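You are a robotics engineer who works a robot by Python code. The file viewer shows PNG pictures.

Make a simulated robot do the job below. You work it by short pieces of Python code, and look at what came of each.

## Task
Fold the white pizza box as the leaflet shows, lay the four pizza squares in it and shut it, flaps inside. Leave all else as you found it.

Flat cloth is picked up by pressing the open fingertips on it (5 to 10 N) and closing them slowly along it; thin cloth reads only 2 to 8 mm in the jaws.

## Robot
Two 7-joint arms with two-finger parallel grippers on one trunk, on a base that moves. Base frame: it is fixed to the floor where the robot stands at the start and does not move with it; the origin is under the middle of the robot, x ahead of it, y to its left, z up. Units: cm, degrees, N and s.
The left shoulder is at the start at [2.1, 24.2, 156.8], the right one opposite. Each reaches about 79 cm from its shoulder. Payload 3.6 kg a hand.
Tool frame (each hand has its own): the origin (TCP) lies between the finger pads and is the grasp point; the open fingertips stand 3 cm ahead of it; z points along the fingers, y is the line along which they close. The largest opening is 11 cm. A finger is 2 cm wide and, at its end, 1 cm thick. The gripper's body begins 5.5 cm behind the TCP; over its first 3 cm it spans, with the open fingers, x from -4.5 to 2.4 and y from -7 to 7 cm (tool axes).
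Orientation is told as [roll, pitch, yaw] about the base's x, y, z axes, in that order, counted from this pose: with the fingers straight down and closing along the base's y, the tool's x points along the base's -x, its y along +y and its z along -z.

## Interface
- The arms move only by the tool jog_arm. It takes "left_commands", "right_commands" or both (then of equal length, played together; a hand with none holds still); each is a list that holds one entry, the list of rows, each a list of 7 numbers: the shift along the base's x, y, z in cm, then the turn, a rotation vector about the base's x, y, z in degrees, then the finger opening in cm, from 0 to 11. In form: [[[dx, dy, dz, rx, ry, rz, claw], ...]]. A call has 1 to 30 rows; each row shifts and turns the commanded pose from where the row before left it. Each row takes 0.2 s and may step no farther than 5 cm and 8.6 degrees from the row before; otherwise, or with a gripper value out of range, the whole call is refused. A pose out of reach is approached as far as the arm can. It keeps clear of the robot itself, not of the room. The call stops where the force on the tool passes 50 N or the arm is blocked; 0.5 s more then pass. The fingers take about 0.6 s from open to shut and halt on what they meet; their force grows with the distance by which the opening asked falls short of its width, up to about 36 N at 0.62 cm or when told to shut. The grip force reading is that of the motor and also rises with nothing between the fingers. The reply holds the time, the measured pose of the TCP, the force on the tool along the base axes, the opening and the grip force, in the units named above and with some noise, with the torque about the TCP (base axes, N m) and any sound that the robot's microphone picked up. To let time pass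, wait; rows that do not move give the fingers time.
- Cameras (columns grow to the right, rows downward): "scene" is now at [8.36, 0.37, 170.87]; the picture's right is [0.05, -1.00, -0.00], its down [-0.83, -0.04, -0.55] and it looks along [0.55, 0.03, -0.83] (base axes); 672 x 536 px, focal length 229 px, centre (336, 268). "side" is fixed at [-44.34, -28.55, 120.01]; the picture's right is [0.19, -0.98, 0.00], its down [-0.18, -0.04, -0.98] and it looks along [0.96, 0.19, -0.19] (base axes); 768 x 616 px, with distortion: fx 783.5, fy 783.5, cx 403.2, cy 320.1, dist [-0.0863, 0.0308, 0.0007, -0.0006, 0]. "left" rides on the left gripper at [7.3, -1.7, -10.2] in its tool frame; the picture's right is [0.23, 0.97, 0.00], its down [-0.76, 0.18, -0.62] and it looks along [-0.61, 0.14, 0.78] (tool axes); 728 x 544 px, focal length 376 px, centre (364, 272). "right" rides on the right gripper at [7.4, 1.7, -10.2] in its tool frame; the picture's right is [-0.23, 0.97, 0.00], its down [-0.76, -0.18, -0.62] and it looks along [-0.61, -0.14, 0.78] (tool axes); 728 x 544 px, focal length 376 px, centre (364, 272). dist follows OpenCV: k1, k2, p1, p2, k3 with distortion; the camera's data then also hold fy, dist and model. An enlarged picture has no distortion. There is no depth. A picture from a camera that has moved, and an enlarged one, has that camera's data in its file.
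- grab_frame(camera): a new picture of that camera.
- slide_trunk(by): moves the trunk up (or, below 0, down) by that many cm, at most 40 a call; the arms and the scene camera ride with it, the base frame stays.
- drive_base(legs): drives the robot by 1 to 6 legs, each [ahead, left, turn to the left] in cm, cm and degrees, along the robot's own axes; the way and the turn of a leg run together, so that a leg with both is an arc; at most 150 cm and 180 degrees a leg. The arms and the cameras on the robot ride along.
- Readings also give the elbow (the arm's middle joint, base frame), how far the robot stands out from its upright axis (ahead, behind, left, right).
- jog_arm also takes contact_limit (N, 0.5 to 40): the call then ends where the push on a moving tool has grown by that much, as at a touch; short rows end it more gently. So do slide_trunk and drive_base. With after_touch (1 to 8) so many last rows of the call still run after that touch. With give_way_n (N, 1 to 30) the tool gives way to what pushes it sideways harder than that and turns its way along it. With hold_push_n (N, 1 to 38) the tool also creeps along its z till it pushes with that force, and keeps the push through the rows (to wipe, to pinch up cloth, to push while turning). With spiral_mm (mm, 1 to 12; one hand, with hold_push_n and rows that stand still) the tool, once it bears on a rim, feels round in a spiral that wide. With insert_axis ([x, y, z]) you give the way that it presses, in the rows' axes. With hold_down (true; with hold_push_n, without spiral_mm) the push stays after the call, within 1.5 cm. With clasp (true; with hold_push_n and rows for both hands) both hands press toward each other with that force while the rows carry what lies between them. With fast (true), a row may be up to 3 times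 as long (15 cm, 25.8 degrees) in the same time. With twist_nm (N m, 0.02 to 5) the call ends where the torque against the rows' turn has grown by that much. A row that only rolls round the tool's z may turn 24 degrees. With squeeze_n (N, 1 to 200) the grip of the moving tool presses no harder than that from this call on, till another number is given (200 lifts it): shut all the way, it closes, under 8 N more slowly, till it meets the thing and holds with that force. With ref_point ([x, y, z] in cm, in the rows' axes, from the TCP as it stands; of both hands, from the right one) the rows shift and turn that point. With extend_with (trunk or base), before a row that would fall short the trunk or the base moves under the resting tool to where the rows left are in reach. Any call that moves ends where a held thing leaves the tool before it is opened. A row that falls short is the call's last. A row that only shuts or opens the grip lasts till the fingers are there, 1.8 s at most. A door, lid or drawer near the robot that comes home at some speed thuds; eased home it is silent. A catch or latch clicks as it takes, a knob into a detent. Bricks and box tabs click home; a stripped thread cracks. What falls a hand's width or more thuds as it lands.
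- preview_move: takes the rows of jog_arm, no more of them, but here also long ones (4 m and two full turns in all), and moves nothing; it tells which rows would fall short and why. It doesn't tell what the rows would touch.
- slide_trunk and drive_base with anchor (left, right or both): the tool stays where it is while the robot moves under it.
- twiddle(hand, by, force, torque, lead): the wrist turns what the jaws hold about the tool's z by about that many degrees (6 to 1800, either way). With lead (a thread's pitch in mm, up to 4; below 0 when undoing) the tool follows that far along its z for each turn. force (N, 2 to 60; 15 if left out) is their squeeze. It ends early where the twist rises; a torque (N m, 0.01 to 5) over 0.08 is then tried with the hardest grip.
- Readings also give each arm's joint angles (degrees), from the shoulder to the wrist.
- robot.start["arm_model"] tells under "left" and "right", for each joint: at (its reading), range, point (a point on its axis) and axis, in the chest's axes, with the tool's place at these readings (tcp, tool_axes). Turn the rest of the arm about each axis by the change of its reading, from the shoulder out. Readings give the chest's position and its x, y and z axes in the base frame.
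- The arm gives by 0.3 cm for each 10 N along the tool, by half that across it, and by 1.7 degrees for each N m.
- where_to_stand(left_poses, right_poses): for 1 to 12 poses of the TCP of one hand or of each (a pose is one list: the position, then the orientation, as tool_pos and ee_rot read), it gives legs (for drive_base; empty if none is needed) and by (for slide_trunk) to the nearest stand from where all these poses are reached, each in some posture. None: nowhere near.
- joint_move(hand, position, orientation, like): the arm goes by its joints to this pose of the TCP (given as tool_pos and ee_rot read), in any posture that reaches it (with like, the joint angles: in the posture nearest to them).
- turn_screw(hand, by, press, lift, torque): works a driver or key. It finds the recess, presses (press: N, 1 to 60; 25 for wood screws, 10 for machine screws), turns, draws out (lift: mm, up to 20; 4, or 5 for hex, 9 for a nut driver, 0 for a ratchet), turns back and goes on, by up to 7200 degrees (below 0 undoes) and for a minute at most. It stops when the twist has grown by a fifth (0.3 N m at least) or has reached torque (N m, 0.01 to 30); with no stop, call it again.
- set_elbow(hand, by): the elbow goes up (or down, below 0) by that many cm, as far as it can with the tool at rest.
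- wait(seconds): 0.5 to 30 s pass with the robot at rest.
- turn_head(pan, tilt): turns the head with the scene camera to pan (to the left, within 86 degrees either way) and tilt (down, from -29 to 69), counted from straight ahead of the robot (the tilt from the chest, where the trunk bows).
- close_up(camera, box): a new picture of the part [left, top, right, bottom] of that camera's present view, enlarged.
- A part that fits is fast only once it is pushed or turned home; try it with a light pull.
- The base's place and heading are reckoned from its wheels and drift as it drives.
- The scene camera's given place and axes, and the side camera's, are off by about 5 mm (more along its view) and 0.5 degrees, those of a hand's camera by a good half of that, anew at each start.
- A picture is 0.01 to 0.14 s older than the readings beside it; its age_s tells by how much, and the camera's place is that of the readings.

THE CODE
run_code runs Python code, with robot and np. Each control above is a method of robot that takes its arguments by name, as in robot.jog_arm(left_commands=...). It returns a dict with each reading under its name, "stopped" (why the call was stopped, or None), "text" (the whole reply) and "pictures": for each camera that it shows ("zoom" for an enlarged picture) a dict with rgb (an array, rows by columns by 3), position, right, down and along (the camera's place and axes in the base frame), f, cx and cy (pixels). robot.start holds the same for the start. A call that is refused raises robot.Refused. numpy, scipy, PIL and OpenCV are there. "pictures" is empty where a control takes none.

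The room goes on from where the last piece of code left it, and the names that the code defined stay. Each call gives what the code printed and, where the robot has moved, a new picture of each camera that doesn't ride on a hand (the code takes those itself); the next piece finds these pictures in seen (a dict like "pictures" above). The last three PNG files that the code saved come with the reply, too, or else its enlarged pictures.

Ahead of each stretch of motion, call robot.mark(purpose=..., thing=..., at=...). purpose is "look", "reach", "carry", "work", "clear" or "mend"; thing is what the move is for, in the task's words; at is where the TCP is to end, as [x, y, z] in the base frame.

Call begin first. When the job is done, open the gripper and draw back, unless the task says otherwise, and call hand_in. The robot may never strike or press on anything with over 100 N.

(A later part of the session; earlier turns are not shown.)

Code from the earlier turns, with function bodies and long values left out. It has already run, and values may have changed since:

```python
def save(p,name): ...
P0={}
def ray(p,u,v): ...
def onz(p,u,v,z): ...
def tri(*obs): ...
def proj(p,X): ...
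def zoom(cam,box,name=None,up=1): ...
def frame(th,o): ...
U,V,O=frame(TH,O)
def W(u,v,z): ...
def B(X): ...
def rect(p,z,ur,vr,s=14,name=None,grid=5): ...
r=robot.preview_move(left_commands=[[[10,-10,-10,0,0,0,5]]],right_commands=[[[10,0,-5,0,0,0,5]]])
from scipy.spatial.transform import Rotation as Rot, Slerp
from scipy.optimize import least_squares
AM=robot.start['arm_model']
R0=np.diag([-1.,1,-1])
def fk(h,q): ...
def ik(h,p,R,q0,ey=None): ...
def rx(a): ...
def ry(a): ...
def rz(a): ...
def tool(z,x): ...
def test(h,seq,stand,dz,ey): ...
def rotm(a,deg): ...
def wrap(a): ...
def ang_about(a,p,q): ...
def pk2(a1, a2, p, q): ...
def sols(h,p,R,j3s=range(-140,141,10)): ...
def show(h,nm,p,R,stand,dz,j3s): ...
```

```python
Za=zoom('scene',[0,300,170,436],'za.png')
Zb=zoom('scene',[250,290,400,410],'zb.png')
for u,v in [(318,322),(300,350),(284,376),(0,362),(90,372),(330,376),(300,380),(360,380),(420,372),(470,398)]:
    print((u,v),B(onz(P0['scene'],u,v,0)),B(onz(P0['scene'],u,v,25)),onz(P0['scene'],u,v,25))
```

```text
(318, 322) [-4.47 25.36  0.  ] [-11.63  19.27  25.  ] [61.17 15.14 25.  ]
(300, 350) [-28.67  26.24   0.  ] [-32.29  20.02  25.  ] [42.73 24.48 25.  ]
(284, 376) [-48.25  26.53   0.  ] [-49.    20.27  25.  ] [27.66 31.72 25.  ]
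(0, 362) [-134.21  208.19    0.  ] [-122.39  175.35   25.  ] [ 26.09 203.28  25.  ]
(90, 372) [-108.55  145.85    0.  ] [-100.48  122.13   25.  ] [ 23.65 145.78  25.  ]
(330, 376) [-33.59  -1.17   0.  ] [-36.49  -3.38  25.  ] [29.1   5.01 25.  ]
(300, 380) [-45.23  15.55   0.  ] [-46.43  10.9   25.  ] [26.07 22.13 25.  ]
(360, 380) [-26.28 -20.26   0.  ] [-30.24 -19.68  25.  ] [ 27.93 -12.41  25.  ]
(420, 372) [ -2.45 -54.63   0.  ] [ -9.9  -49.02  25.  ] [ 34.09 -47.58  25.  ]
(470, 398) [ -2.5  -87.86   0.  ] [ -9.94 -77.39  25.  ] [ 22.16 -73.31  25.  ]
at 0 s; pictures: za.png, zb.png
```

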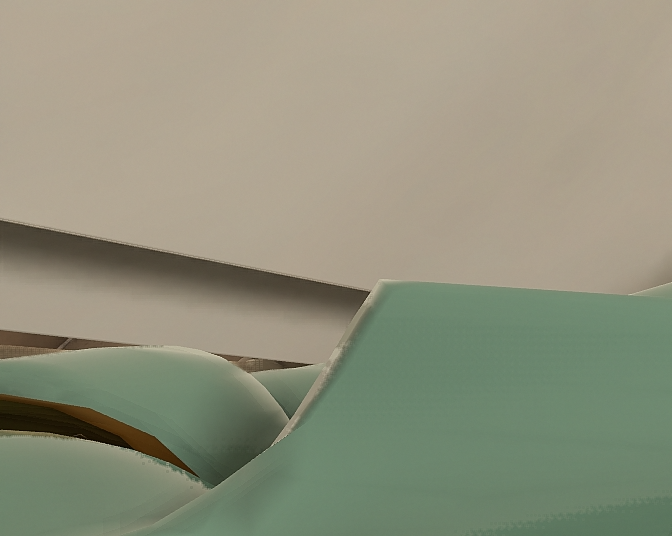

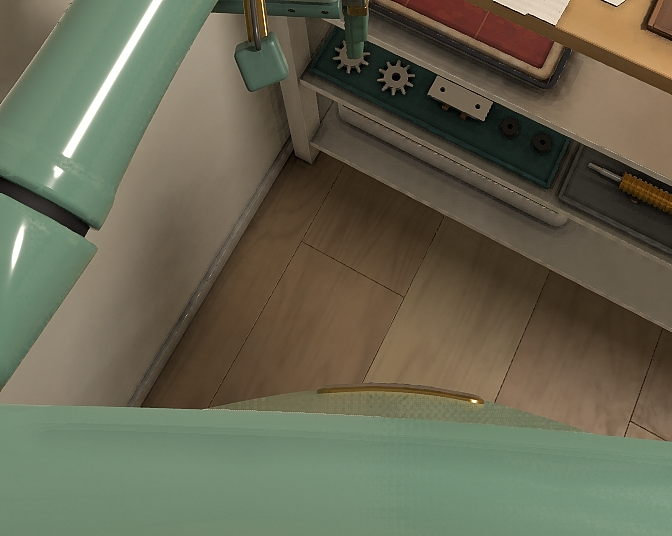

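```python
def Mw(): return np.column_stack([U,V,[0,0,1.]])
def eul2R(e): return Rot.from_euler('xyz',e,degrees=True).as_matrix()@R0
CMD={}; LAST={}
def meas(h,r=None):
    r=r or LAST
    return B(np.array(r[h+'_tool_pos'])), Mw().T@eul2R(r[h+'_ee_rot'])
def sync(*hs):
    for h in hs or ('left','right'):
        p,R=meas(h); CMD[h]=[p,R,CMD[h][2] if h in CMD else 11.]
def rep(r,full=False):
    LAST.update({k:v for k,v in r.items() if k!='pictures'})
    print('t',r.get('time'),'stopped:',r.get('stopped'))
    for h in ('left','right'):
        if h+'_tool_pos' not in r: continue
        p,R=meas(h,r)
        dp=p-CMD[h][0] if h in CMD else 0*p; da=np.degrees(Rot.from_matrix(R@CMD[h][1].T).magnitude()) if h in CMD else 0
        print(h[0].upper(),'p',p,'err',dp,round(da,1),'z',R[:,2],'x',R[:,0],'F',Mw().T@np.array(r[h+'_contact_force']),'M',Mw().T@np.array(r[h+'_moment']),'g',r[h+'_grip_width'],r[h+'_grip_force'])
        print('   q',np.round(r[h+'_joint angles']),'elbow',B(np.array(r[h+'_elbow'])).round(1))
    known=('time','left_','right_','trunk travel','robot x','stands out','chest','head pan')
    for l in r['text'].split('\n'):
        if full or not l.startswith(known): print('  |',l)
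def seg(a,b,n=None,dp=3.5,da=7.0,ease=False):
    ang=np.degrees(Rot.from_matrix(b[1]@a[1].T).magnitude()); d=np.linalg.norm(np.array(b[0])-a[0])
    if n is None: n=max(1,int(np.ceil(max(d/dp,ang/da))))
    sl=Slerp([0,1],Rot.from_matrix([a[1],b[1]])); out=[]
    for i in range(1,n+1):
        t=i/n
        if ease: t=0.5*t+0.5*(0.5-0.5*np.cos(np.pi*t))
        out.append([a[0]+(np.array(b[0],float)-a[0])*t,sl(min(t,1)).as_matrix(),a[2]+(b[2]-a[2])*t])
    return out
def via(a,*wps,**k):
    out=[]
    for w in wps:
        n=w[3] if len(w)>3 else None
        w=[np.array(w[0],float) if w[0] is not None else a[0],w[1] if w[1] is not None else a[1],w[2] if w[2] is not None else a[2]]
        out+=seg(a,w,n=n,**k); a=w
    return out
def smooth(a,path,it=2):
    P=np.array([a[0]]+[p[0] for p in path])
    for _ in range(it): P[1:-1]=0.25*P[:-2]+0.5*P[1:-1]+0.25*P[2:]
    return [[P[i+1],p[1],p[2]] for i,p in enumerate(path)]
def rows(a,path):
    out=[];M=Mw()
    for b in path:
        out.append([*map(float,M@(b[0]-a[0])),*map(float,M@np.degrees(Rot.from_matrix(b[1]@a[1].T).as_rotvec())),float(np.clip(b[2],0,11))]); a=b
    return out
def args(L,Rr):
    n=max(len(L or []),len(Rr or [])); kw={}
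    for h,p in (('left',L),('right',Rr)):
        if p: kw[h+'_commands']=[rows(CMD[h],p+[p[-1]]*(n-len(p)))]
    return kw
def prev(L=None,Rr=None):
    print('preview:',max(len(L or []),len(Rr or [])),robot.preview_move(**args(L,Rr))['text'])
def go(L=None,Rr=None,**k):
    r=robot.jog_arm(**args(L,Rr),**k)
    for h,p in (('left',L),('right',Rr)):
        if p: CMD[h]=[np.array(p[-1][0],float),p[-1][1],p[-1][2]]
    rep(r); return r
def mark(purpose,thing,p): robot.mark(purpose=purpose,thing=thing,at=[float(x) for x in W(*p)])
LAST.update(robot.start); sync()
mark('reach','pizza box',[0,0,92])
r=robot.drive_base(legs=[[9.6,0.7,-14.8]]); rep(r,True); sync()
print(B(np.array(r['chest position'])))
```

```text
t 1.8 stopped: None
L p [-14.69   0.52 108.04] err [14.17 -5.33  0.11] 14.8 z [ 0.  0. -1.] x [-0.98 -0.18  0.  ] F [ 0.31 -0.19  0.3 ] M [ 0.04 -0.01  0.01] g 11.01 0.1
   q [  15.   -5.  -20.   79.   39. -116.   59.] elbow [-43.    5.7 127.6]
R p [-11.71 -33.81 110.59] err [ 5.67 -7.31 -0.12] 14.6 z [-0. -0. -1.] x [-0.98 -0.18  0.  ] F [-0.11  0.72  1.  ] M [0.03 0.03 0.04] g 11.0 0.1
   q [ 34.  43. -64.  98.  78. -94.  77.] elbow [-27.8 -56.7 137. ]
  | time: 1.8
  | left_tool_pos: [50.52, -0.6, 108.04]
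  | left_ee_rot: [0.0, 0.0, -14.7]
  | left_contact_force: [0.2, -0.3, 0.3]
  | left_moment: [0.03, -0.03, 0.01]
  | left_grip_width: 11.01
  | left_grip_force: 0.1
  | left_joint angles: [15.1, -5.2, -19.8, 78.7, 39.0, -116.1, 59.2]
  | left_elbow: [26.96, 15.95, 127.62]
  | right_tool_pos: [38.83, -33.01, 110.59]
  | right_ee_rot: [0.0, 0.1, -14.6]
  | right_contact_force: [0.2, 0.7, 1.0]
  | right_moment: [0.04, 0.01, 0.04]
  | right_grip_width: 11.0
  | right_grip_force: 0.1
  | right_joint angles: [33.8, 43.2, -64.4, 97.5, 77.9, -94.4, 77.3]
  | right_elbow: [14.65, -47.04, 136.97]
  | trunk travel left (down, up): [-68.1, 8.2]
  | robot x, y, heading: [9.26, -0.8, -14.8]
  | stands out: [45.6, 32.4, 29.9, 51.2]
  | chest position: [9.56, -0.55, 156.83]
  | chest axes: [[0.9675, -0.2527, -0.0014], [0.2527, 0.9676, 0.0002], [0.0013, -0.0006, 1.0]]
  | head pan, tilt: [3.1, 56.6]
[-51.89 -16.62 156.83]
at 2 s; pictures: scene, side
```

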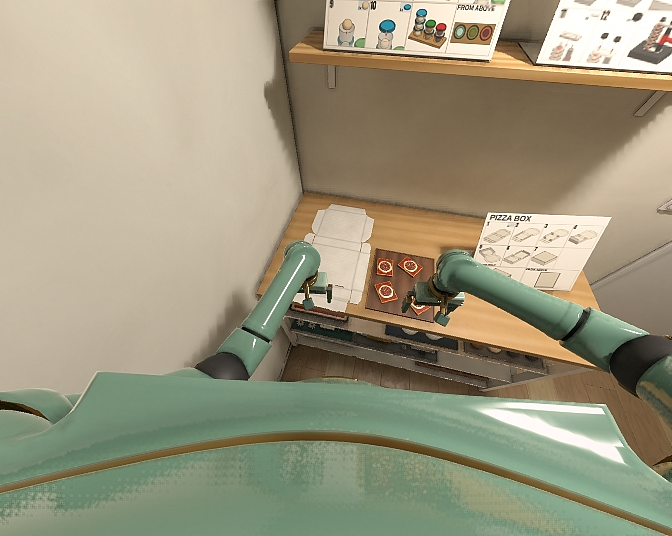

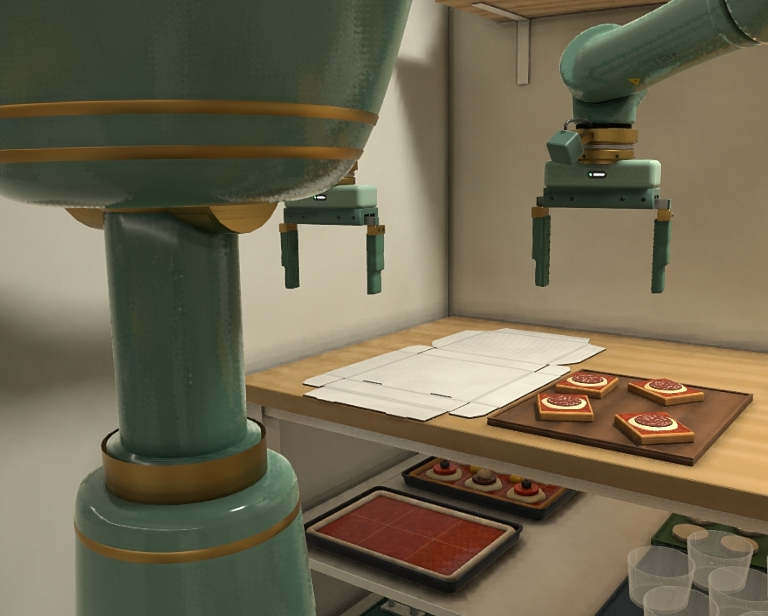

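```python
Zl=zoom('scene',[468,200,618,300],'zl.png')
Zp=zoom('scene',[355,240,445,330],'zp.png')
HL1=robot.grab_frame(camera='left')['pictures']['left']; HR1=robot.grab_frame(camera='right')['pictures']['right']
Zs1=zoom('scene',[280,190,400,330])
save(HL1,'hl.png')
RLd=tool([np.sin(np.radians(40)),0,-np.cos(np.radians(40))],[0,1,0])
RRh=tool([1,1,0],[1,-1,0])
L=via(CMD['left'],([0.3,0,114.5],RLd,0,24),ease=True)
Rr=via(CMD['right'],([-19.9,-20.8,108.7],RRh,3,24),ease=True)
print(np.abs(np.array(rows(CMD['right'],Rr)))[:,3:6].max(), max(np.linalg.norm(x[3:6]) for x in rows(CMD['right'],Rr)))
prev(L,Rr)
```

```text
5.03023158891566 7.582390599367431
preview: 24 every row is in reach
at 2 s; pictures: scene, side, zl.png, zp.png, hl.png
```

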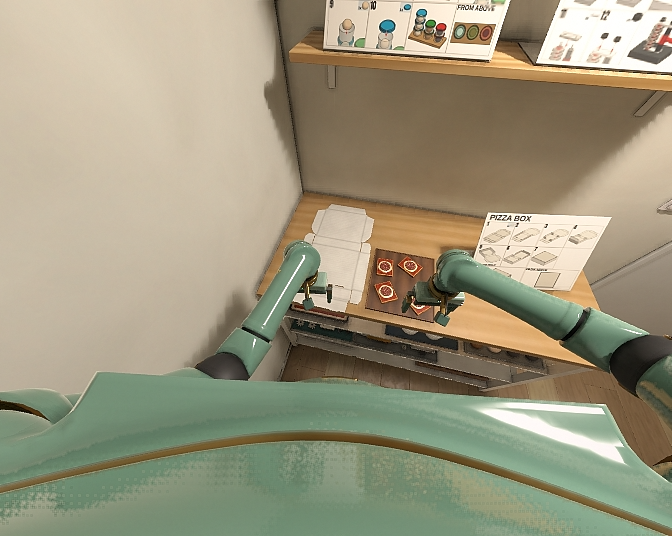

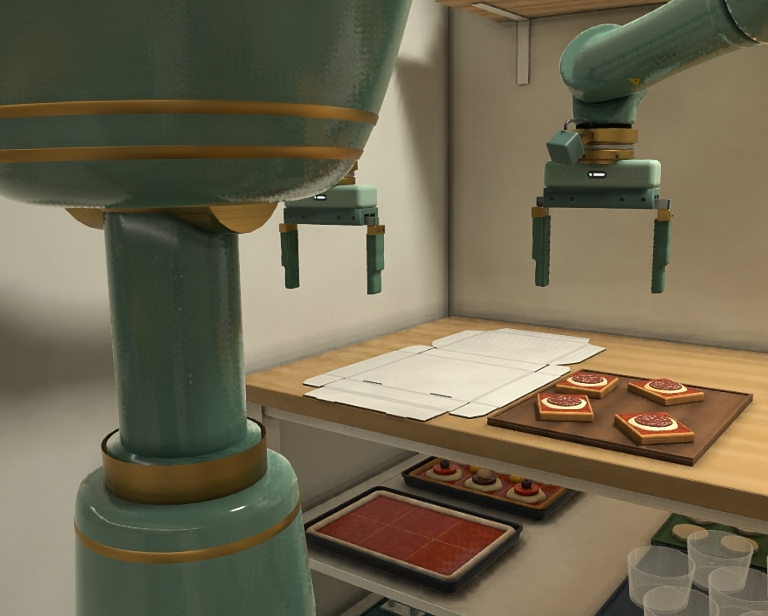

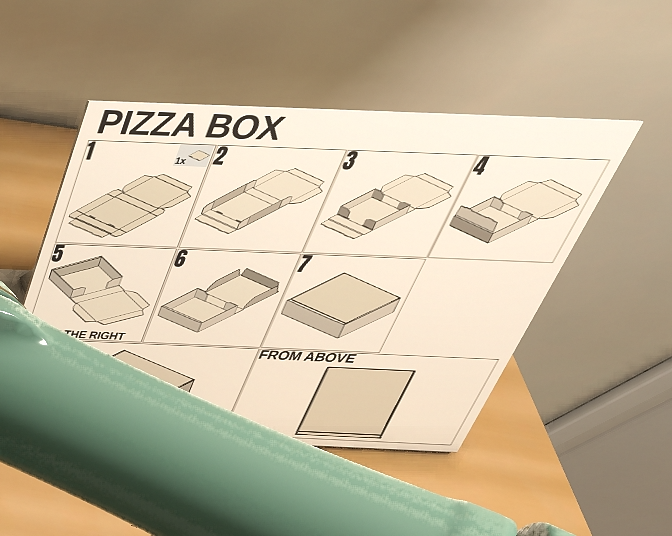

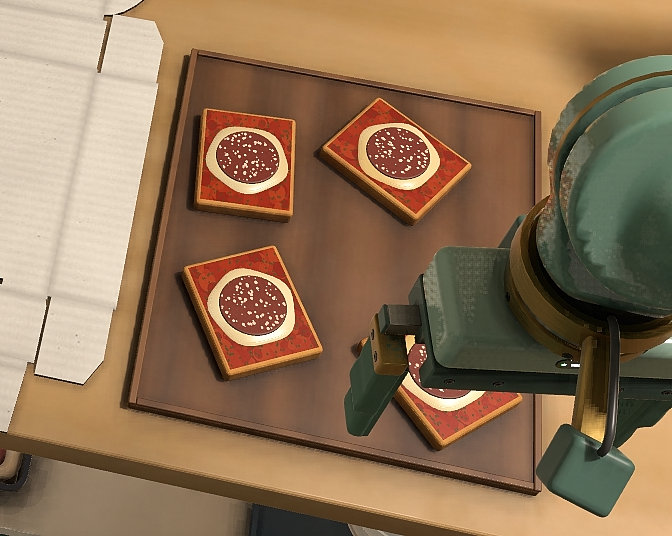

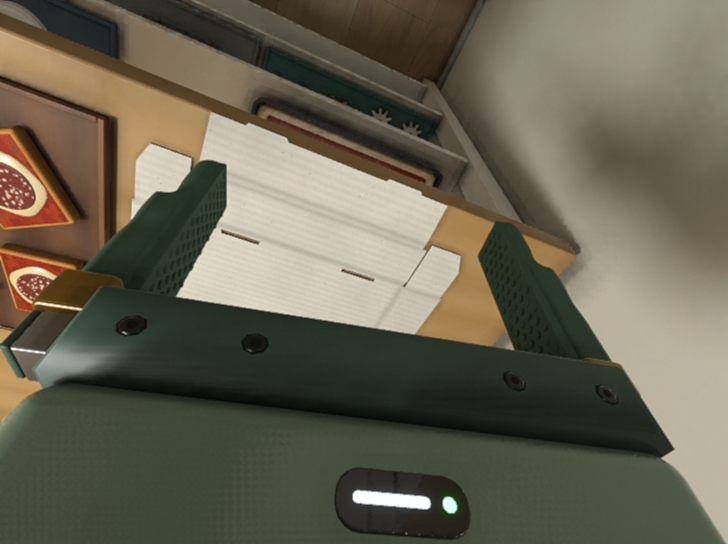

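```python
ZL1=zoom('left',[120,90,480,340],'zl1.png')
rect(ZL1,88.7,(-13,10),(-20,20),s=24,name='r1.png')
rect(Zs1,88.8,(-13,28),(-20,20),s=20,name='r2.png')
```

```text
at 2 s; pictures: zl1.png, r1.png, r2.png
```

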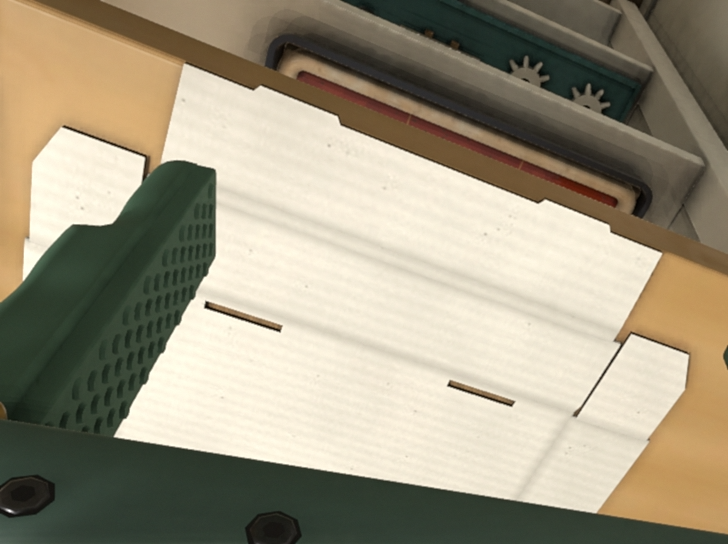

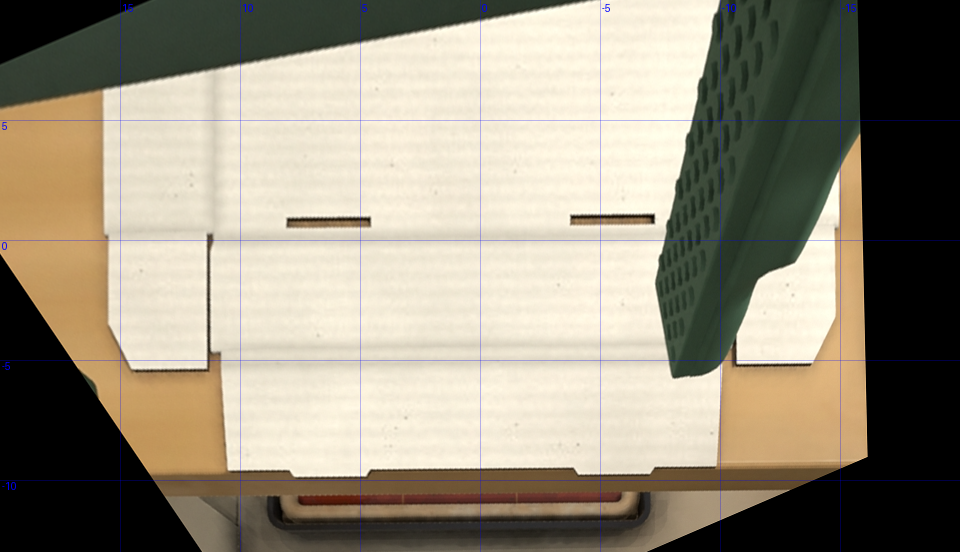

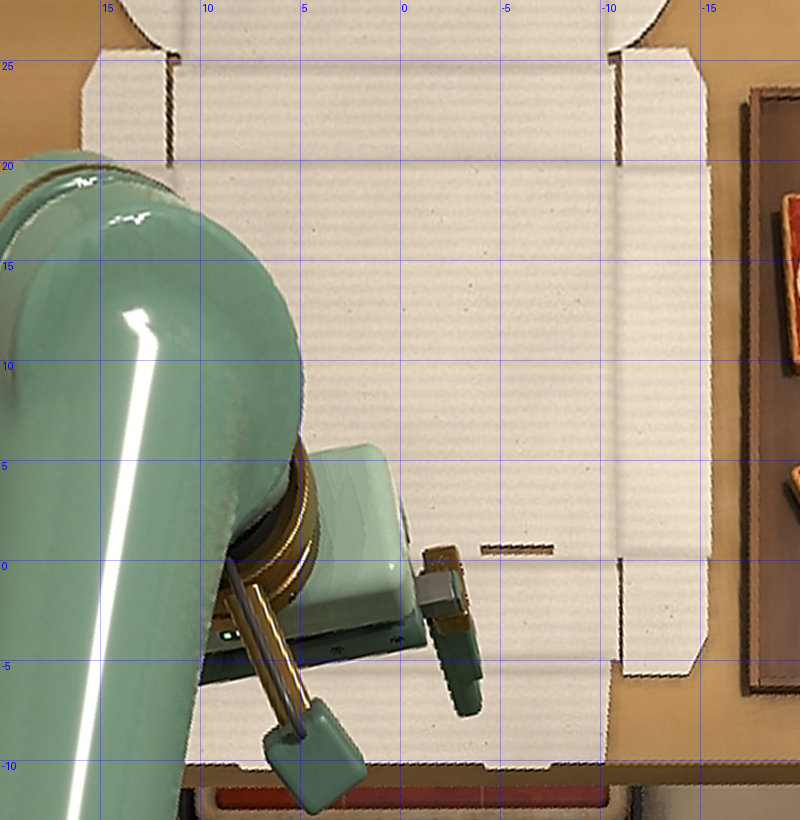

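```python
mark('reach','pizza box',[0.3,0,94.5])
r=go(L,Rr)
if r['stopped'] is None:
    r=robot.slide_trunk(by=-20); rep(r,True); sync()
```

```text
t 7.0 stopped: None
L p [  0.42  -0.07 114.33] err [ 0.12 -0.07 -0.17] 0.1 z [ 0.64  0.   -0.77] x [-0.  1.  0.] F [ 0.61 -0.38  0.6 ] M [-0.02  0.02  0.02] g 0.0 28.1
   q [ 40.  15. -63.  74.  29. -65. -22.] elbow [-34.7  16.8 134.2]
R p [-19.55 -20.89 108.83] err [ 0.35 -0.09  0.13] 0.3 z [ 0.7   0.71 -0.  ] x [ 0.71 -0.7   0.  ] F [ 0.03 -0.54 -0.4 ] M [-0.    0.01 -0.03] g 2.99 0.2
   q [  32.   30. -118.   79.  -64.  -84.   77.] elbow [-29.5 -51.  132.1]
  | left joints allow a turn about the tool's z of: [210.0, -130.0]
  | right joints allow a turn about the tool's z of: [100.0, -260.0]
t 10.0 stopped: None
L p [ 0.3  -0.06 94.41] err [  0.    -0.06 -20.09] 0.1 z [ 0.64  0.   -0.77] x [-0.  1.  0.] F [0.34 0.93 0.7 ] M [ 0.03  0.   -0.01] g 0.0 28.1
   q [ 34.  13. -53.  78.  25. -69. -28.] elbow [-36.2  15.3 111.5]
R p [-19.82 -20.79  88.99] err [  0.08   0.01 -19.71] 0.2 z [ 0.71  0.71 -0.  ] x [ 0.71 -0.71  0.  ] F [ 0.22 -1.44  1.1 ] M [ 0.    0.   -0.01] g 2.99 0.0
   q [ 14.  34. -87.  81. -92. -64.  71.] elbow [-35.7 -53.7 110.3]
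  | time: 10.0
  | left_tool_pos: [63.89, -7.41, 94.41]
  | left_ee_rot: [39.9, 0.0, -114.7]
  | left_contact_force: [0.7, 0.7, 0.7]
  | left_moment: [0.03, -0.01, -0.01]
  | left_grip_width: 0.0
  | left_grip_force: 28.1
  | left_joint angles: [34.4, 12.7, -53.1, 77.9, 25.4, -68.7, -27.8]
  | left_elbow: [37.2, 21.82, 111.52]
  | right_tool_pos: [36.93, -17.79, 88.99]
  | right_ee_rot: [-89.9, 0.1, 110.3]
  | right_contact_force: [-0.4, -1.4, 1.1]
  | right_moment: [0.0, 0.0, -0.01]
  | right_grip_width: 2.99
  | right_grip_force: 0.0
  | right_joint angles: [14.4, 34.5, -87.2, 80.8, -92.0, -64.3, 71.4]
  | right_elbow: [8.74, -40.98, 110.32]
  | trunk travel left (down, up): [-48.1, 28.2]
  | robot x, y, heading: [9.25, -0.8, -14.8]
  | stands out: [57.3, 32.4, 36.4, 46.2]
  | chest position: [10.74, -0.72, 136.83]
  | chest axes: [[0.9671, -0.2519, -0.034], [0.2521, 0.9677, 0.0], [0.0329, -0.0086, 0.9994]]
  | head pan, tilt: [3.1, 56.6]
at 10 s; pictures: scene, side
```

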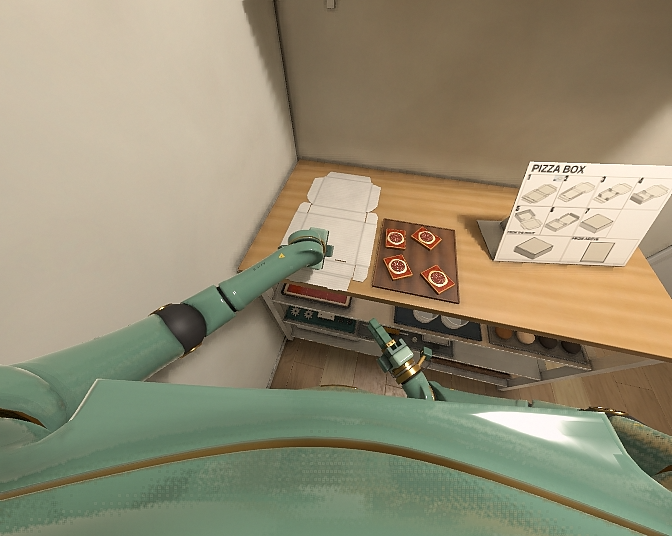

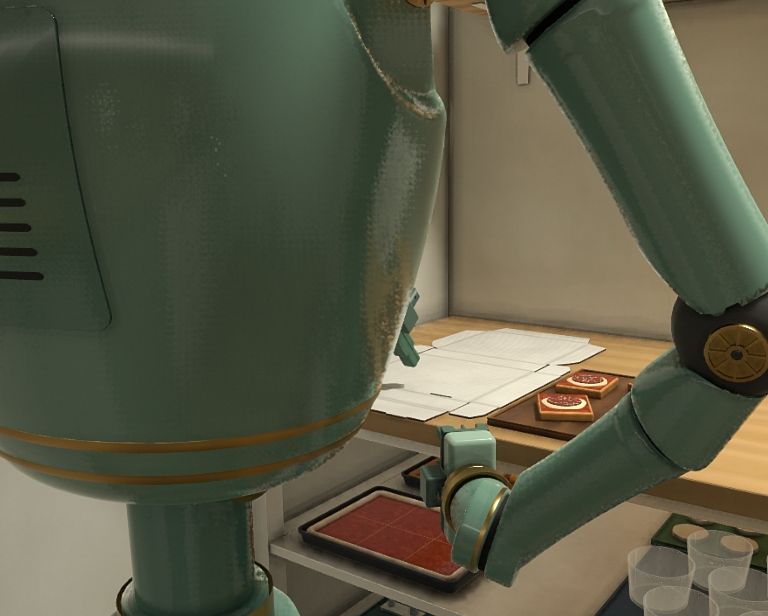

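```python
Zp2=zoom('scene',[365,210,470,310]); Zs2=zoom('scene',[270,160,400,300])
mark('reach','pizza box',[0.3,0,91])
r=go(via(CMD['left'],([0.3,0,92.6],None,None,2),([0.3,0,89.2],None,None,12)),None,contact_limit=3)
p,R=meas('left'); print('card top', (p+3*R[:,2])[2]-abs(R[2,1])*1.0)
```

```text
t 12.7 stopped: stopped in row 9 (left hand): the force on the tool changed by as much as was asked; the commanded pose now lies on the row's line, as far along as the tool got
L p [ 0.44  0.04 91.11] err [0.14 0.04 1.91] 0.1 z [ 0.64  0.   -0.77] x [-0.  1. -0.] F [-0.51 -0.57  1.6 ] M [-0.01 -0.    0.01] g 0.0 27.8
   q [ 34.  11. -55.  71.  22. -61. -28.] elbow [-36.3  14.5 111.5]
R p [-19.83 -20.78  88.94] err [-0.02  0.01 -0.05] 0.0 z [ 0.71  0.71 -0.  ] x [ 0.71 -0.71  0.  ] F [ 0.4  -0.15  0.1 ] M [0.05 0.01 0.04] g 2.99 0.0
   q [ 14.  34. -87.  81. -92. -64.  72.] elbow [-35.7 -53.7 110.3]
  | left joints allow a turn about the tool's z of: [210.0, -100.0]
  | stopped in row 9 (left hand): the force on the tool changed by as much as was asked; the commanded pose now lies on the row's line, as far along as the tool got
card top 88.16907906095653
at 13 s; pictures: scene, side, 036_zoom.png, 037_zoom.png
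```

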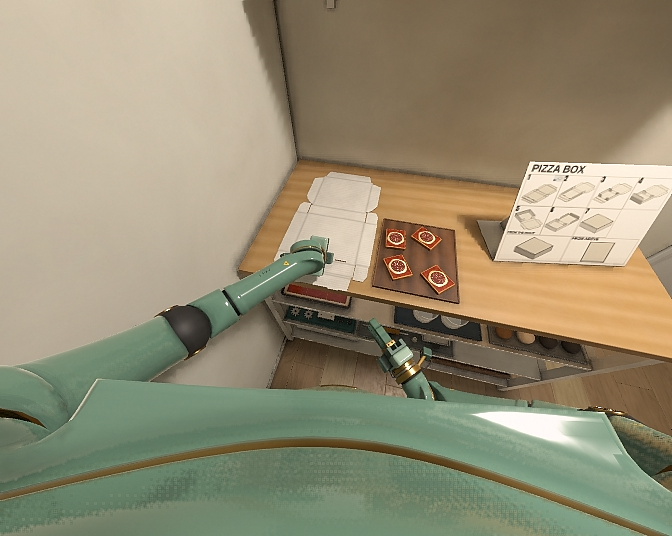

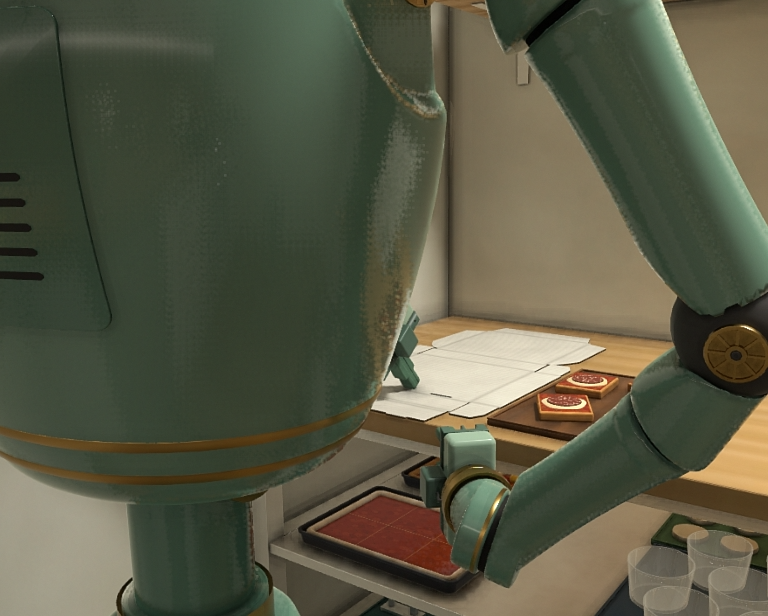

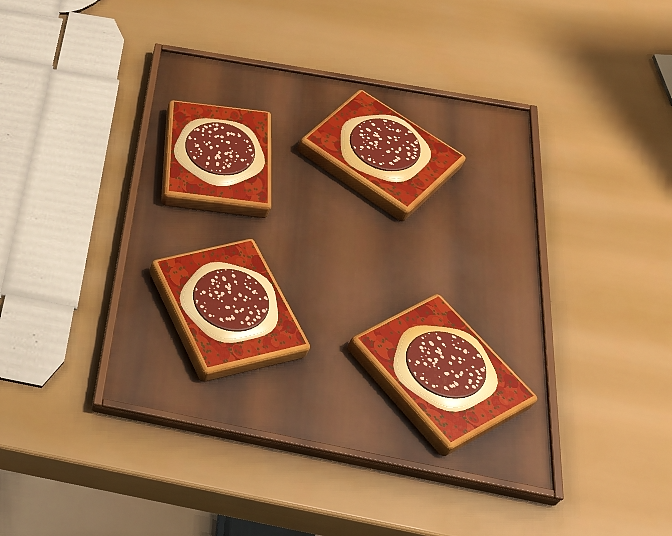

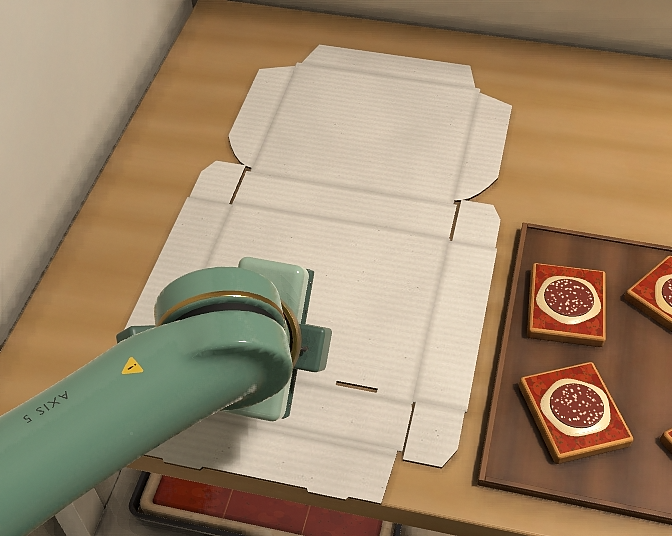

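```python
CMD['left'][0]=np.array([0.3,0,91.08])
ZC=88.2
HL2=robot.grab_frame(camera='left')['pictures']['left']; save(HL2,'hl.png')
rect(HL2,ZC,(-13,15),(-20,20),s=20,name='r1.png')
rect(Zs2,ZC,(-13,52),(-22,30),s=14,name='r2.png')
```

```text
at 13 s; pictures: hl.png, r1.png, r2.png
```

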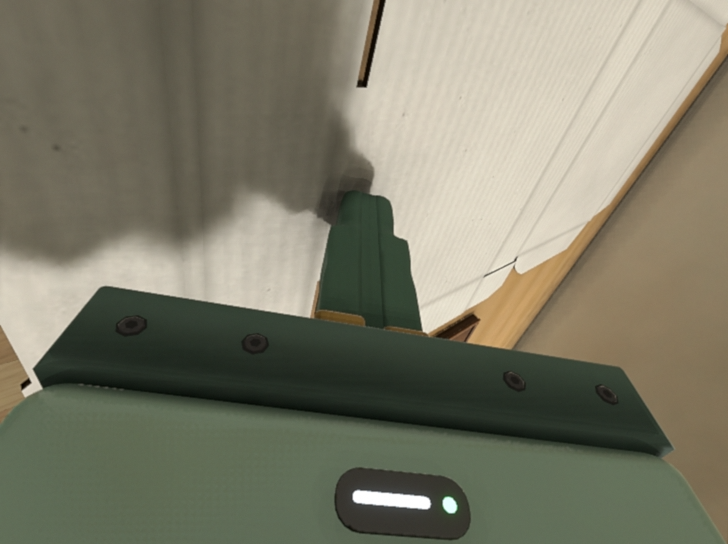

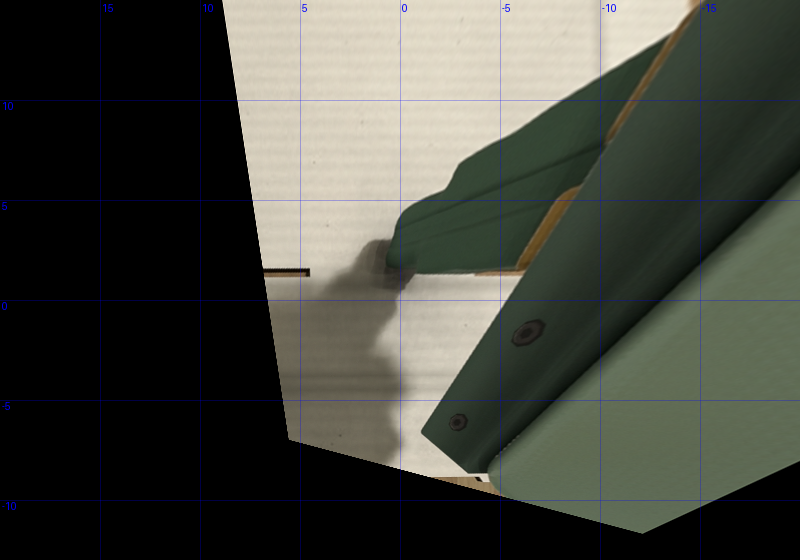

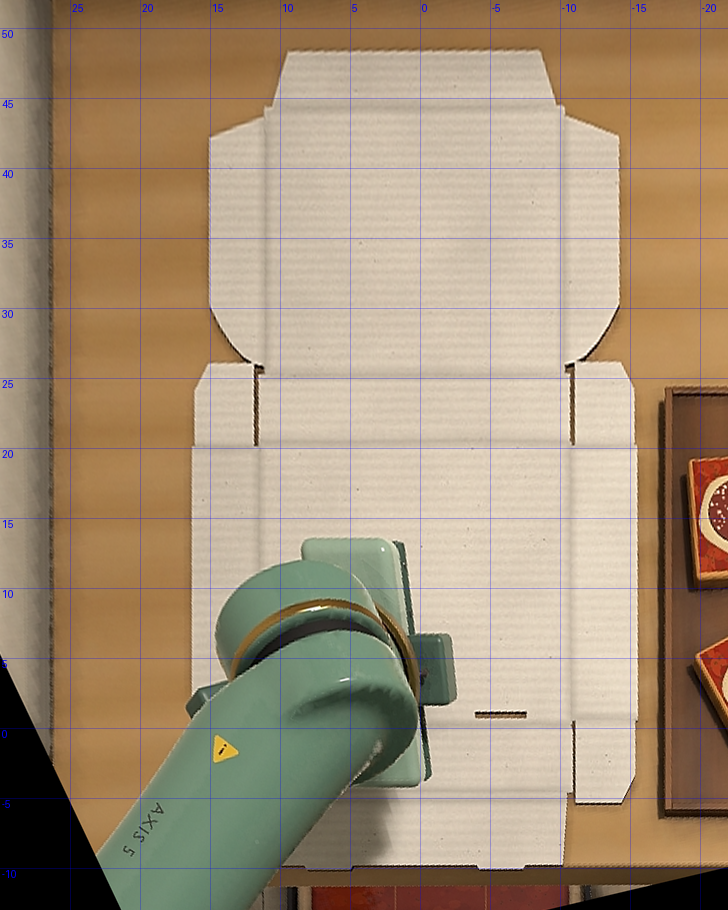

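```python
mark('work','pizza box',[-9.1,0,91])
L=via(CMD['left'],(None,None,None,2))+via(CMD['left'],([-9.1,0,91.08],None,None,10),ease=True)
try:
    r=go(L,None,hold_push_n=6,insert_axis=[0,0,-1])
except robot.Refused as e:
    print('refused',e)
Zs3=zoom('scene',[265,170,405,330]); rect(Zs3,ZC,(-23,42),(-22,30),s=14,name='r2.png')
```

```text
t 15.6 stopped: None
L p [-8.89  0.02 91.06] err [ 0.21  0.02 -0.02] 0.5 z [ 0.65  0.   -0.76] x [-0.01  1.    0.  ] F [2.71 0.81 6.5 ] M [ 0.01 -0.13  0.01] g 0.0 27.5
   q [ 20.  20. -54.  94.  16. -71. -21.] elbow [-43.8  17.9 108.7]
R p [-19.93 -20.76  88.8 ] err [-0.11  0.03 -0.19] 0.0 z [ 0.71  0.71 -0.  ] x [ 0.71 -0.71  0.  ] F [-0.18 -0.08 -0.1 ] M [ 0.04 -0.01 -0.01] g 2.99 0.0
   q [ 14.  34. -87.  81. -92. -64.  72.] elbow [-35.7 -53.7 110.3]
  | left joints allow a turn about the tool's z of: [230.0, -90.0]
at 16 s; pictures: scene, side, r2.png
```

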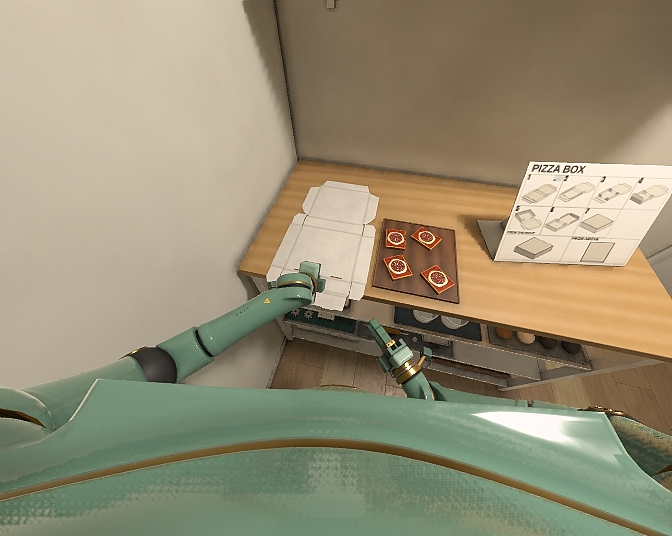

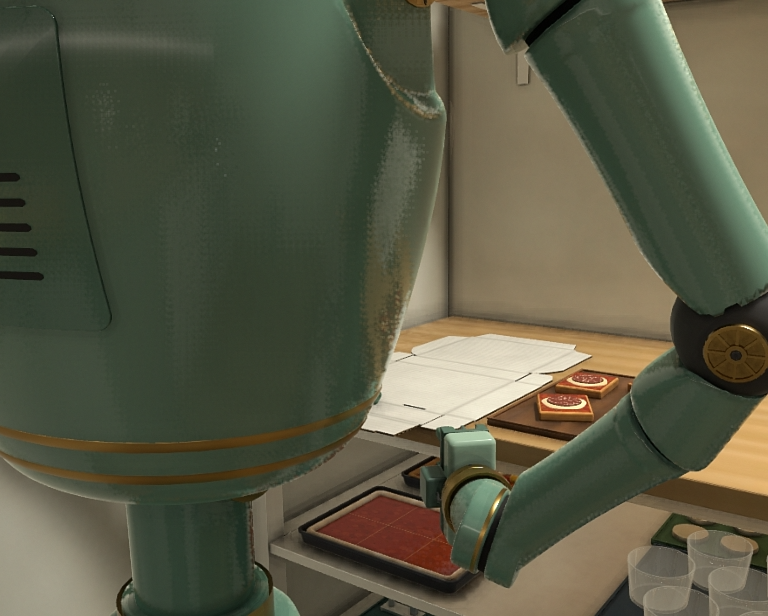

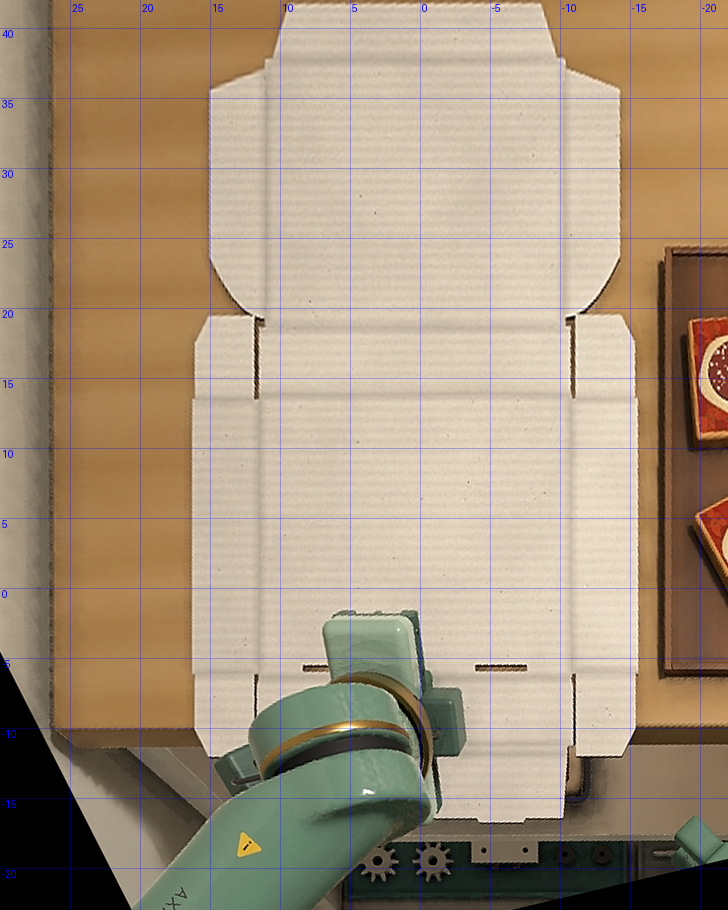

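```python
mark('work','pizza box',[-11.4,0,91])
L=via(CMD['left'],(CMD['left'][0]+[-2.3,0,-0.03],None,None,5),ease=True)
r=go(L,None)
Zs3=zoom('scene',[265,170,405,330]); rect(Zs3,ZC,(-23,42),(-22,30),s=14,name='r2.png')
HL2=robot.grab_frame(camera='left')['pictures']['left']; save(HL2,'hl.png')
HR2=robot.grab_frame(camera='right')['pictures']['right']; save(HR2,'hr.png')
```

```text
t 17.0 stopped: None
L p [-11.18   0.07  91.08] err [0.22 0.07 0.03] 0.4 z [ 0.65  0.   -0.76] x [-0.01  1.    0.  ] F [2.51 0.06 4.1 ] M [ 0.01 -0.11 -0.01] g 0.0 27.7
   q [ 17.  22. -54.  98.  15. -72. -19.] elbow [-45.6  18.7 108.1]
R p [-19.92 -20.77  88.81] err [-0.1   0.02 -0.18] 0.0 z [ 0.71  0.71 -0.  ] x [ 0.71 -0.71  0.  ] F [-0.24  0.99 -0.4 ] M [-0.    0.01 -0.01] g 2.99 0.0
   q [ 14.  34. -87.  81. -92. -64.  72.] elbow [-35.7 -53.7 110.3]
  | left joints allow a turn about the tool's z of: [230.0, -90.0]
at 17 s; pictures: scene, side, r2.png, hl.png, hr.png
```

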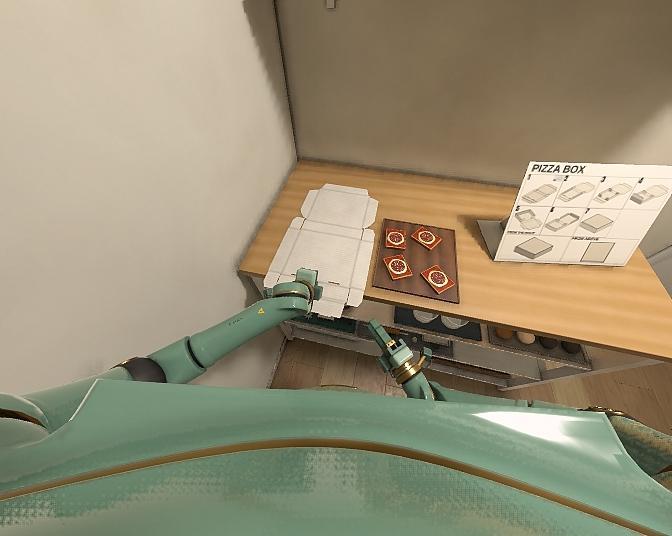

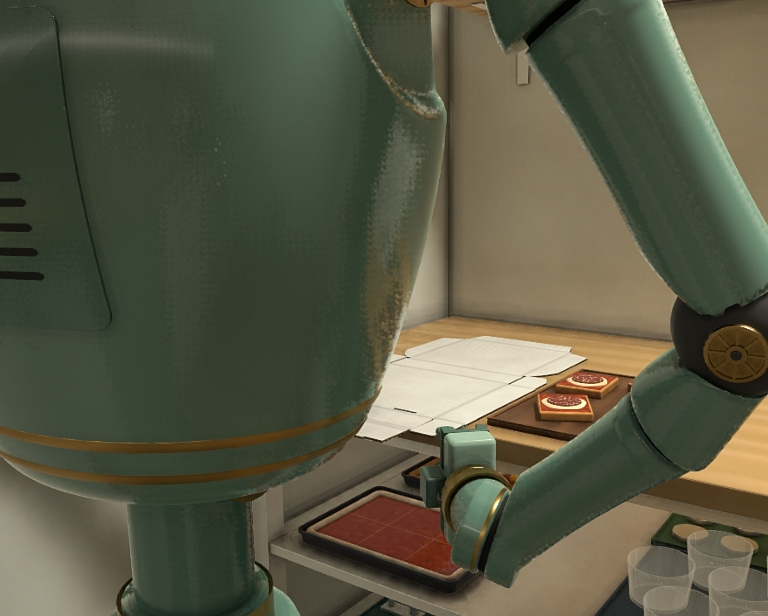

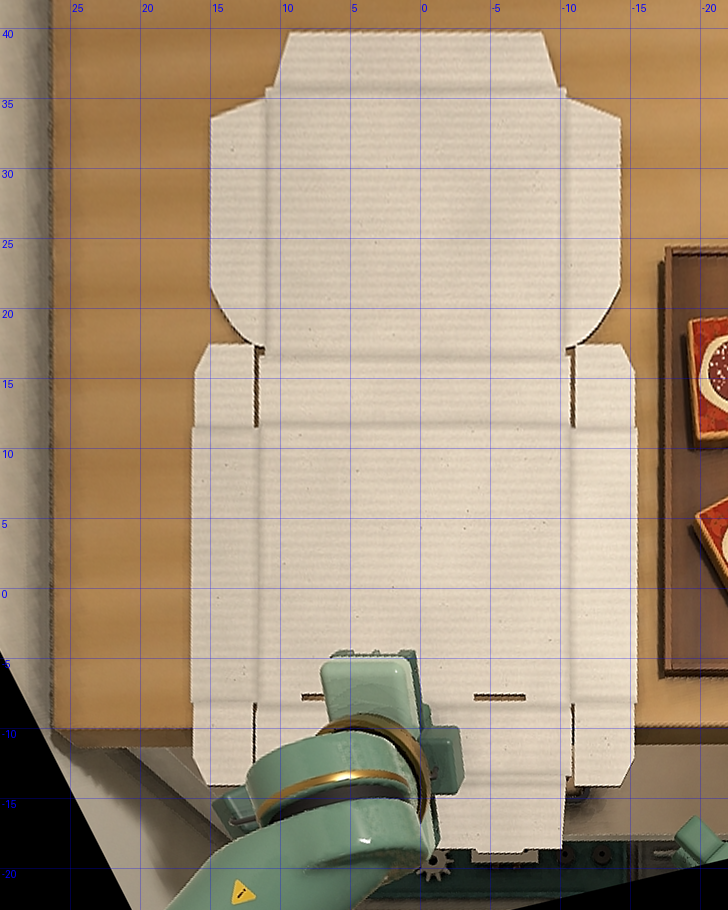

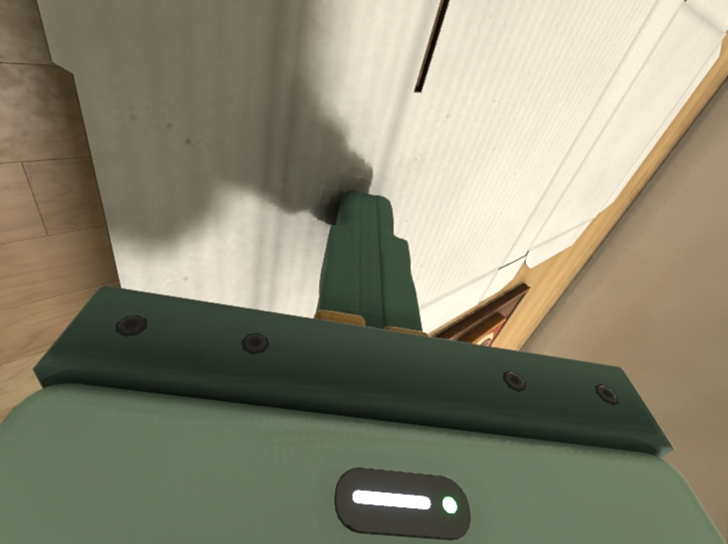

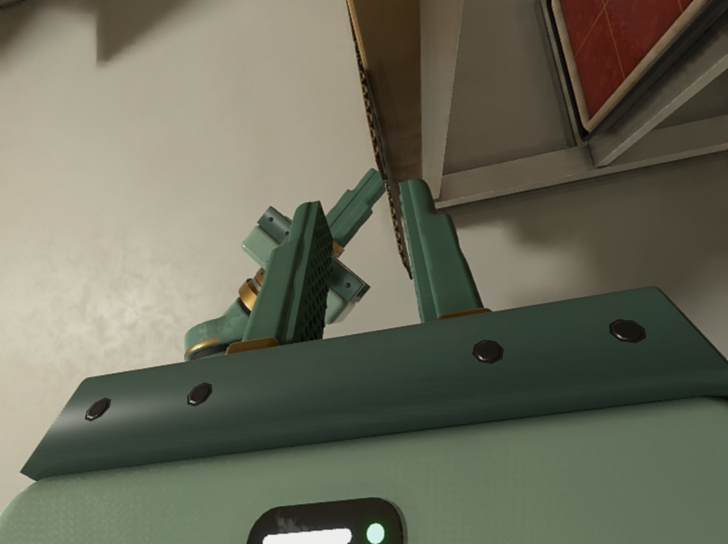

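```python
def chest(r=None):
    r=r or LAST
    return B(np.array(r['chest position'])), Mw().T@np.array(r['chest axes']).T
def jac(h,q):
    p,R,_=fk(h,q); J=np.zeros((6,7))
    for i in range(7):
        d=np.zeros(7); d[i]=0.01; p2,R2,_=fk(h,q+d)
        J[:3,i]=(p2-p)/0.01; J[3:,i]=np.degrees(Rot.from_matrix(R2@R.T).as_rotvec())/0.01
    return J
def simik(h,q,path,C=None,w=np.ones(7),every=4,quiet=False):
    c,Rc=C or chest(); q=np.array(q,float); out=[]
    for k,(p,R,g) in enumerate(path):
        pt=Rc.T@(p-c); Rt=Rc.T@R
        for it in range(4):
            pp,RR,pts=fk(h,q); e=np.r_[pt-pp,np.degrees(Rot.from_matrix(Rt@RR.T).as_rotvec())]
            J=jac(h,q)*w; q=q+w*(J.T@np.linalg.solve(J@J.T+1e-4*np.eye(6),e))*(0.6 if it<2 else 1)
        el=Rc@fk(h,q)[2][3]+c; out.append((q.copy(),el))
        if not quiet and (k%every==every-1 or k==len(path)-1): print(h,k,q.round(0),el.round(1))
    return out
# check against what the arm did
a=[np.array([0.3,0,91.08]),RLd,0]
simik('left',[34,11,-55,71,22,-61,-28],via(a,([-11.3,0,91.08],None,None,8)))
C0=(np.array([-51.89,-16.62,156.83]),rz(10.1))
a=[np.array([-14.69,.52,108.04]),rz(10.1)@R0,0]
simik('left',[15,-5,-20,79,39,-116,59],via(a,([0.3,0,114.5],RLd,0,12)),C0)
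a=[np.array([-11.7,-33.8,110.6]),rz(10.1)@R0,0]
simik('right',[34,43,-64,98,78,-94,77],via(a,([-19.9,-20.8,108.7],RRh,0,20)),C0,every=10)
RLh=tool([1,0,0],[0,1,0])
L=smooth(CMD['left'],via(CMD['left'],([-12.5,2,93.5],None,1,2),([-19,13.5,91],RLh,3,8),([-19,14.2,88.05],None,3,2)))
simik('left',LAST['left_joint angles'],L); print(LAST['stands out'])
```

```text
left 3 [ 25.  17. -55.  86.  19. -68. -23.] [-40.8  17.1 109.5]
left 7 [ 17.  22. -55.  98.  15. -73. -19.] [-45.4  18.8 108.5]
left 3 [  22.    2.  -36.   78.   35. -106.   36.] [-40.3   9.1 128.8]
left 7 [ 30.   9. -51.  78.  31. -89.  10.] [-37.7  13.1 130.8]
left 11 [ 40.  15. -64.  75.  29. -65. -21.] [-34.9  16.9 134. ]
right 9 [ 25.  40. -90. 108.  -2. -86.  73.] [-31.7 -55.6 133.5]
right 19 [  32.   30. -119.   79.  -63.  -86.   77.] [-29.6 -50.7 132.2]
left 3 [  8.  32. -52. 107.  -3. -59. -13.] [-50.9  23.3 109.6]
left 7 [ -8.  33. -41.  96. -77. -36.  34.] [-58.2  22.8 109.7]
left 11 [  -3.   32.  -48.   74. -104.  -56.   77.] [-56.1  22.3 109.1]
[45.9, 32.4, 40.9, 46.2]
at 17 s; pictures: none, as the robot has not moved
```

```python
def about(pose,c,Rm,shift=(0,0,0),g=None):
    c=np.array(c,float); return [c+Rm@(pose[0]-c)+np.array(shift,float),Rm@pose[1],pose[2] if g is None else g]
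c,Rc=chest(); p0=np.array([-11.4,0,91.05])
pin=[np.array([-13.6,14.2,88.05]),RLh,0]
full=L+via(L[-1],(pin[0],None,None,2))+[about(pin,[0,11.5,88.05],rx(a)) for a in range(10,121,10)]
w90=about(pin,[0,11.5,88.05],rx(90))
full+=via(full[-1],(w90[0],w90[1],2,3))
Vp=[np.array([-11.3,11.5,93.2]),ry(90)@w90[1],2]
full+=via(full[-1],(Vp[0],Vp[1],2,12))
full+=[about(Vp,[-8,11.5,0],rz(a)) for a in range(10,121,10)]
for q,el,ok in sols('left',Rc.T@(p0-c),Rc.T@RLd,[-54,-45,-38,-30,-22]):
    if q[5]<0:
        o=simik('left',q,full,quiet=True); E=np.array([e for _,e in o]); Q=np.array([x for x,_ in o])
        print(q.round(0),(Rc@el+c).round(2),'max elbow v',E[:,1].max().round(1),E[:,1].argmax(),'Qmin',Q.min(0).round(0),'Qmax',Q.max(0).round(0),'max step',np.abs(np.diff(Q,axis=0)).max(0).round(0))
        print('    ',E[::4,1].round(0))
```

```text
[ 17.  22. -54.  99.  15. -73. -19.] [-45.57  18.66 108.34] max elbow v 25.0 35 Qmin [ -10.    7.  -53.   67. -114. -119. -124.] Qmax [ 35.  35. -20. 107.  75. -12.  78.] max step [ 6.  7. 13.  8. 48. 18. 39.]
     [20. 24. 23. 22. 21. 20. 18. 20. 22. 25. 22. 19. 16. 14.]
[ 11.  17. -45.  99.  13. -72. -29.] [-47.73  15.96 106.99] max elbow v 21.0 4 Qmin [ -17.  -20.  -44.   67. -244.  -75.  -48.] Qmax [ 32.  29.  17. 107.  17. 130.  81.] max step [ 6.  9.  9.  8. 43. 19. 34.]
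     [17. 21. 20. 20. 19. 17. 14. 15.  4.  5. 11.  6.  2.  1.]
[  6.  12. -38.  99.  11. -70. -37.] [-49.29  13.36 106.17] max elbow v 18.3 4 Qmin [ -21.  -26.  -37.   67. -251.  -74. -180.] Qmax [ 35.  24.  27. 107.  15. 128.  61.] max step [ 5. 16. 19.  8. 33. 26. 32.]
     [14. 18.  3.  4.  3.  1. -1. -0. -1. -2.  4.  0. -1. -1.]
[  2.   6. -30.  99.   9. -69. -47.] [-50.83   9.86 105.59] max elbow v 30.6 35 Qmin [ -20.  -16.  -81.   67.  -87.  -91. -181.] Qmax [ 58.  47.  20. 107.  89.  44.   2.] max step [30. 36. 59.  8. 49. 48. 46.]
     [10. 15.  6.  6.  5.  3.  0.  1. 29. 30. 27. 26. 24. 22.]
[ -2.  -2. -22.  99.   6. -67. -58.] [-51.96   5.85 105.53] max elbow v 26.0 35 Qmin [ -20.  -13.  -47.   67.  -63. -116. -184.] Qmax [ 37.  37.  15. 107.  77.  41.  -5.] max step [ 6. 16. 18.  8. 21. 23. 22.]
     [ 6. 11.  9.  9.  8.  5.  2.  3. 23. 26. 23. 20. 18. 16.]
at 17 s; pictures: none, as the robot has not moved
```

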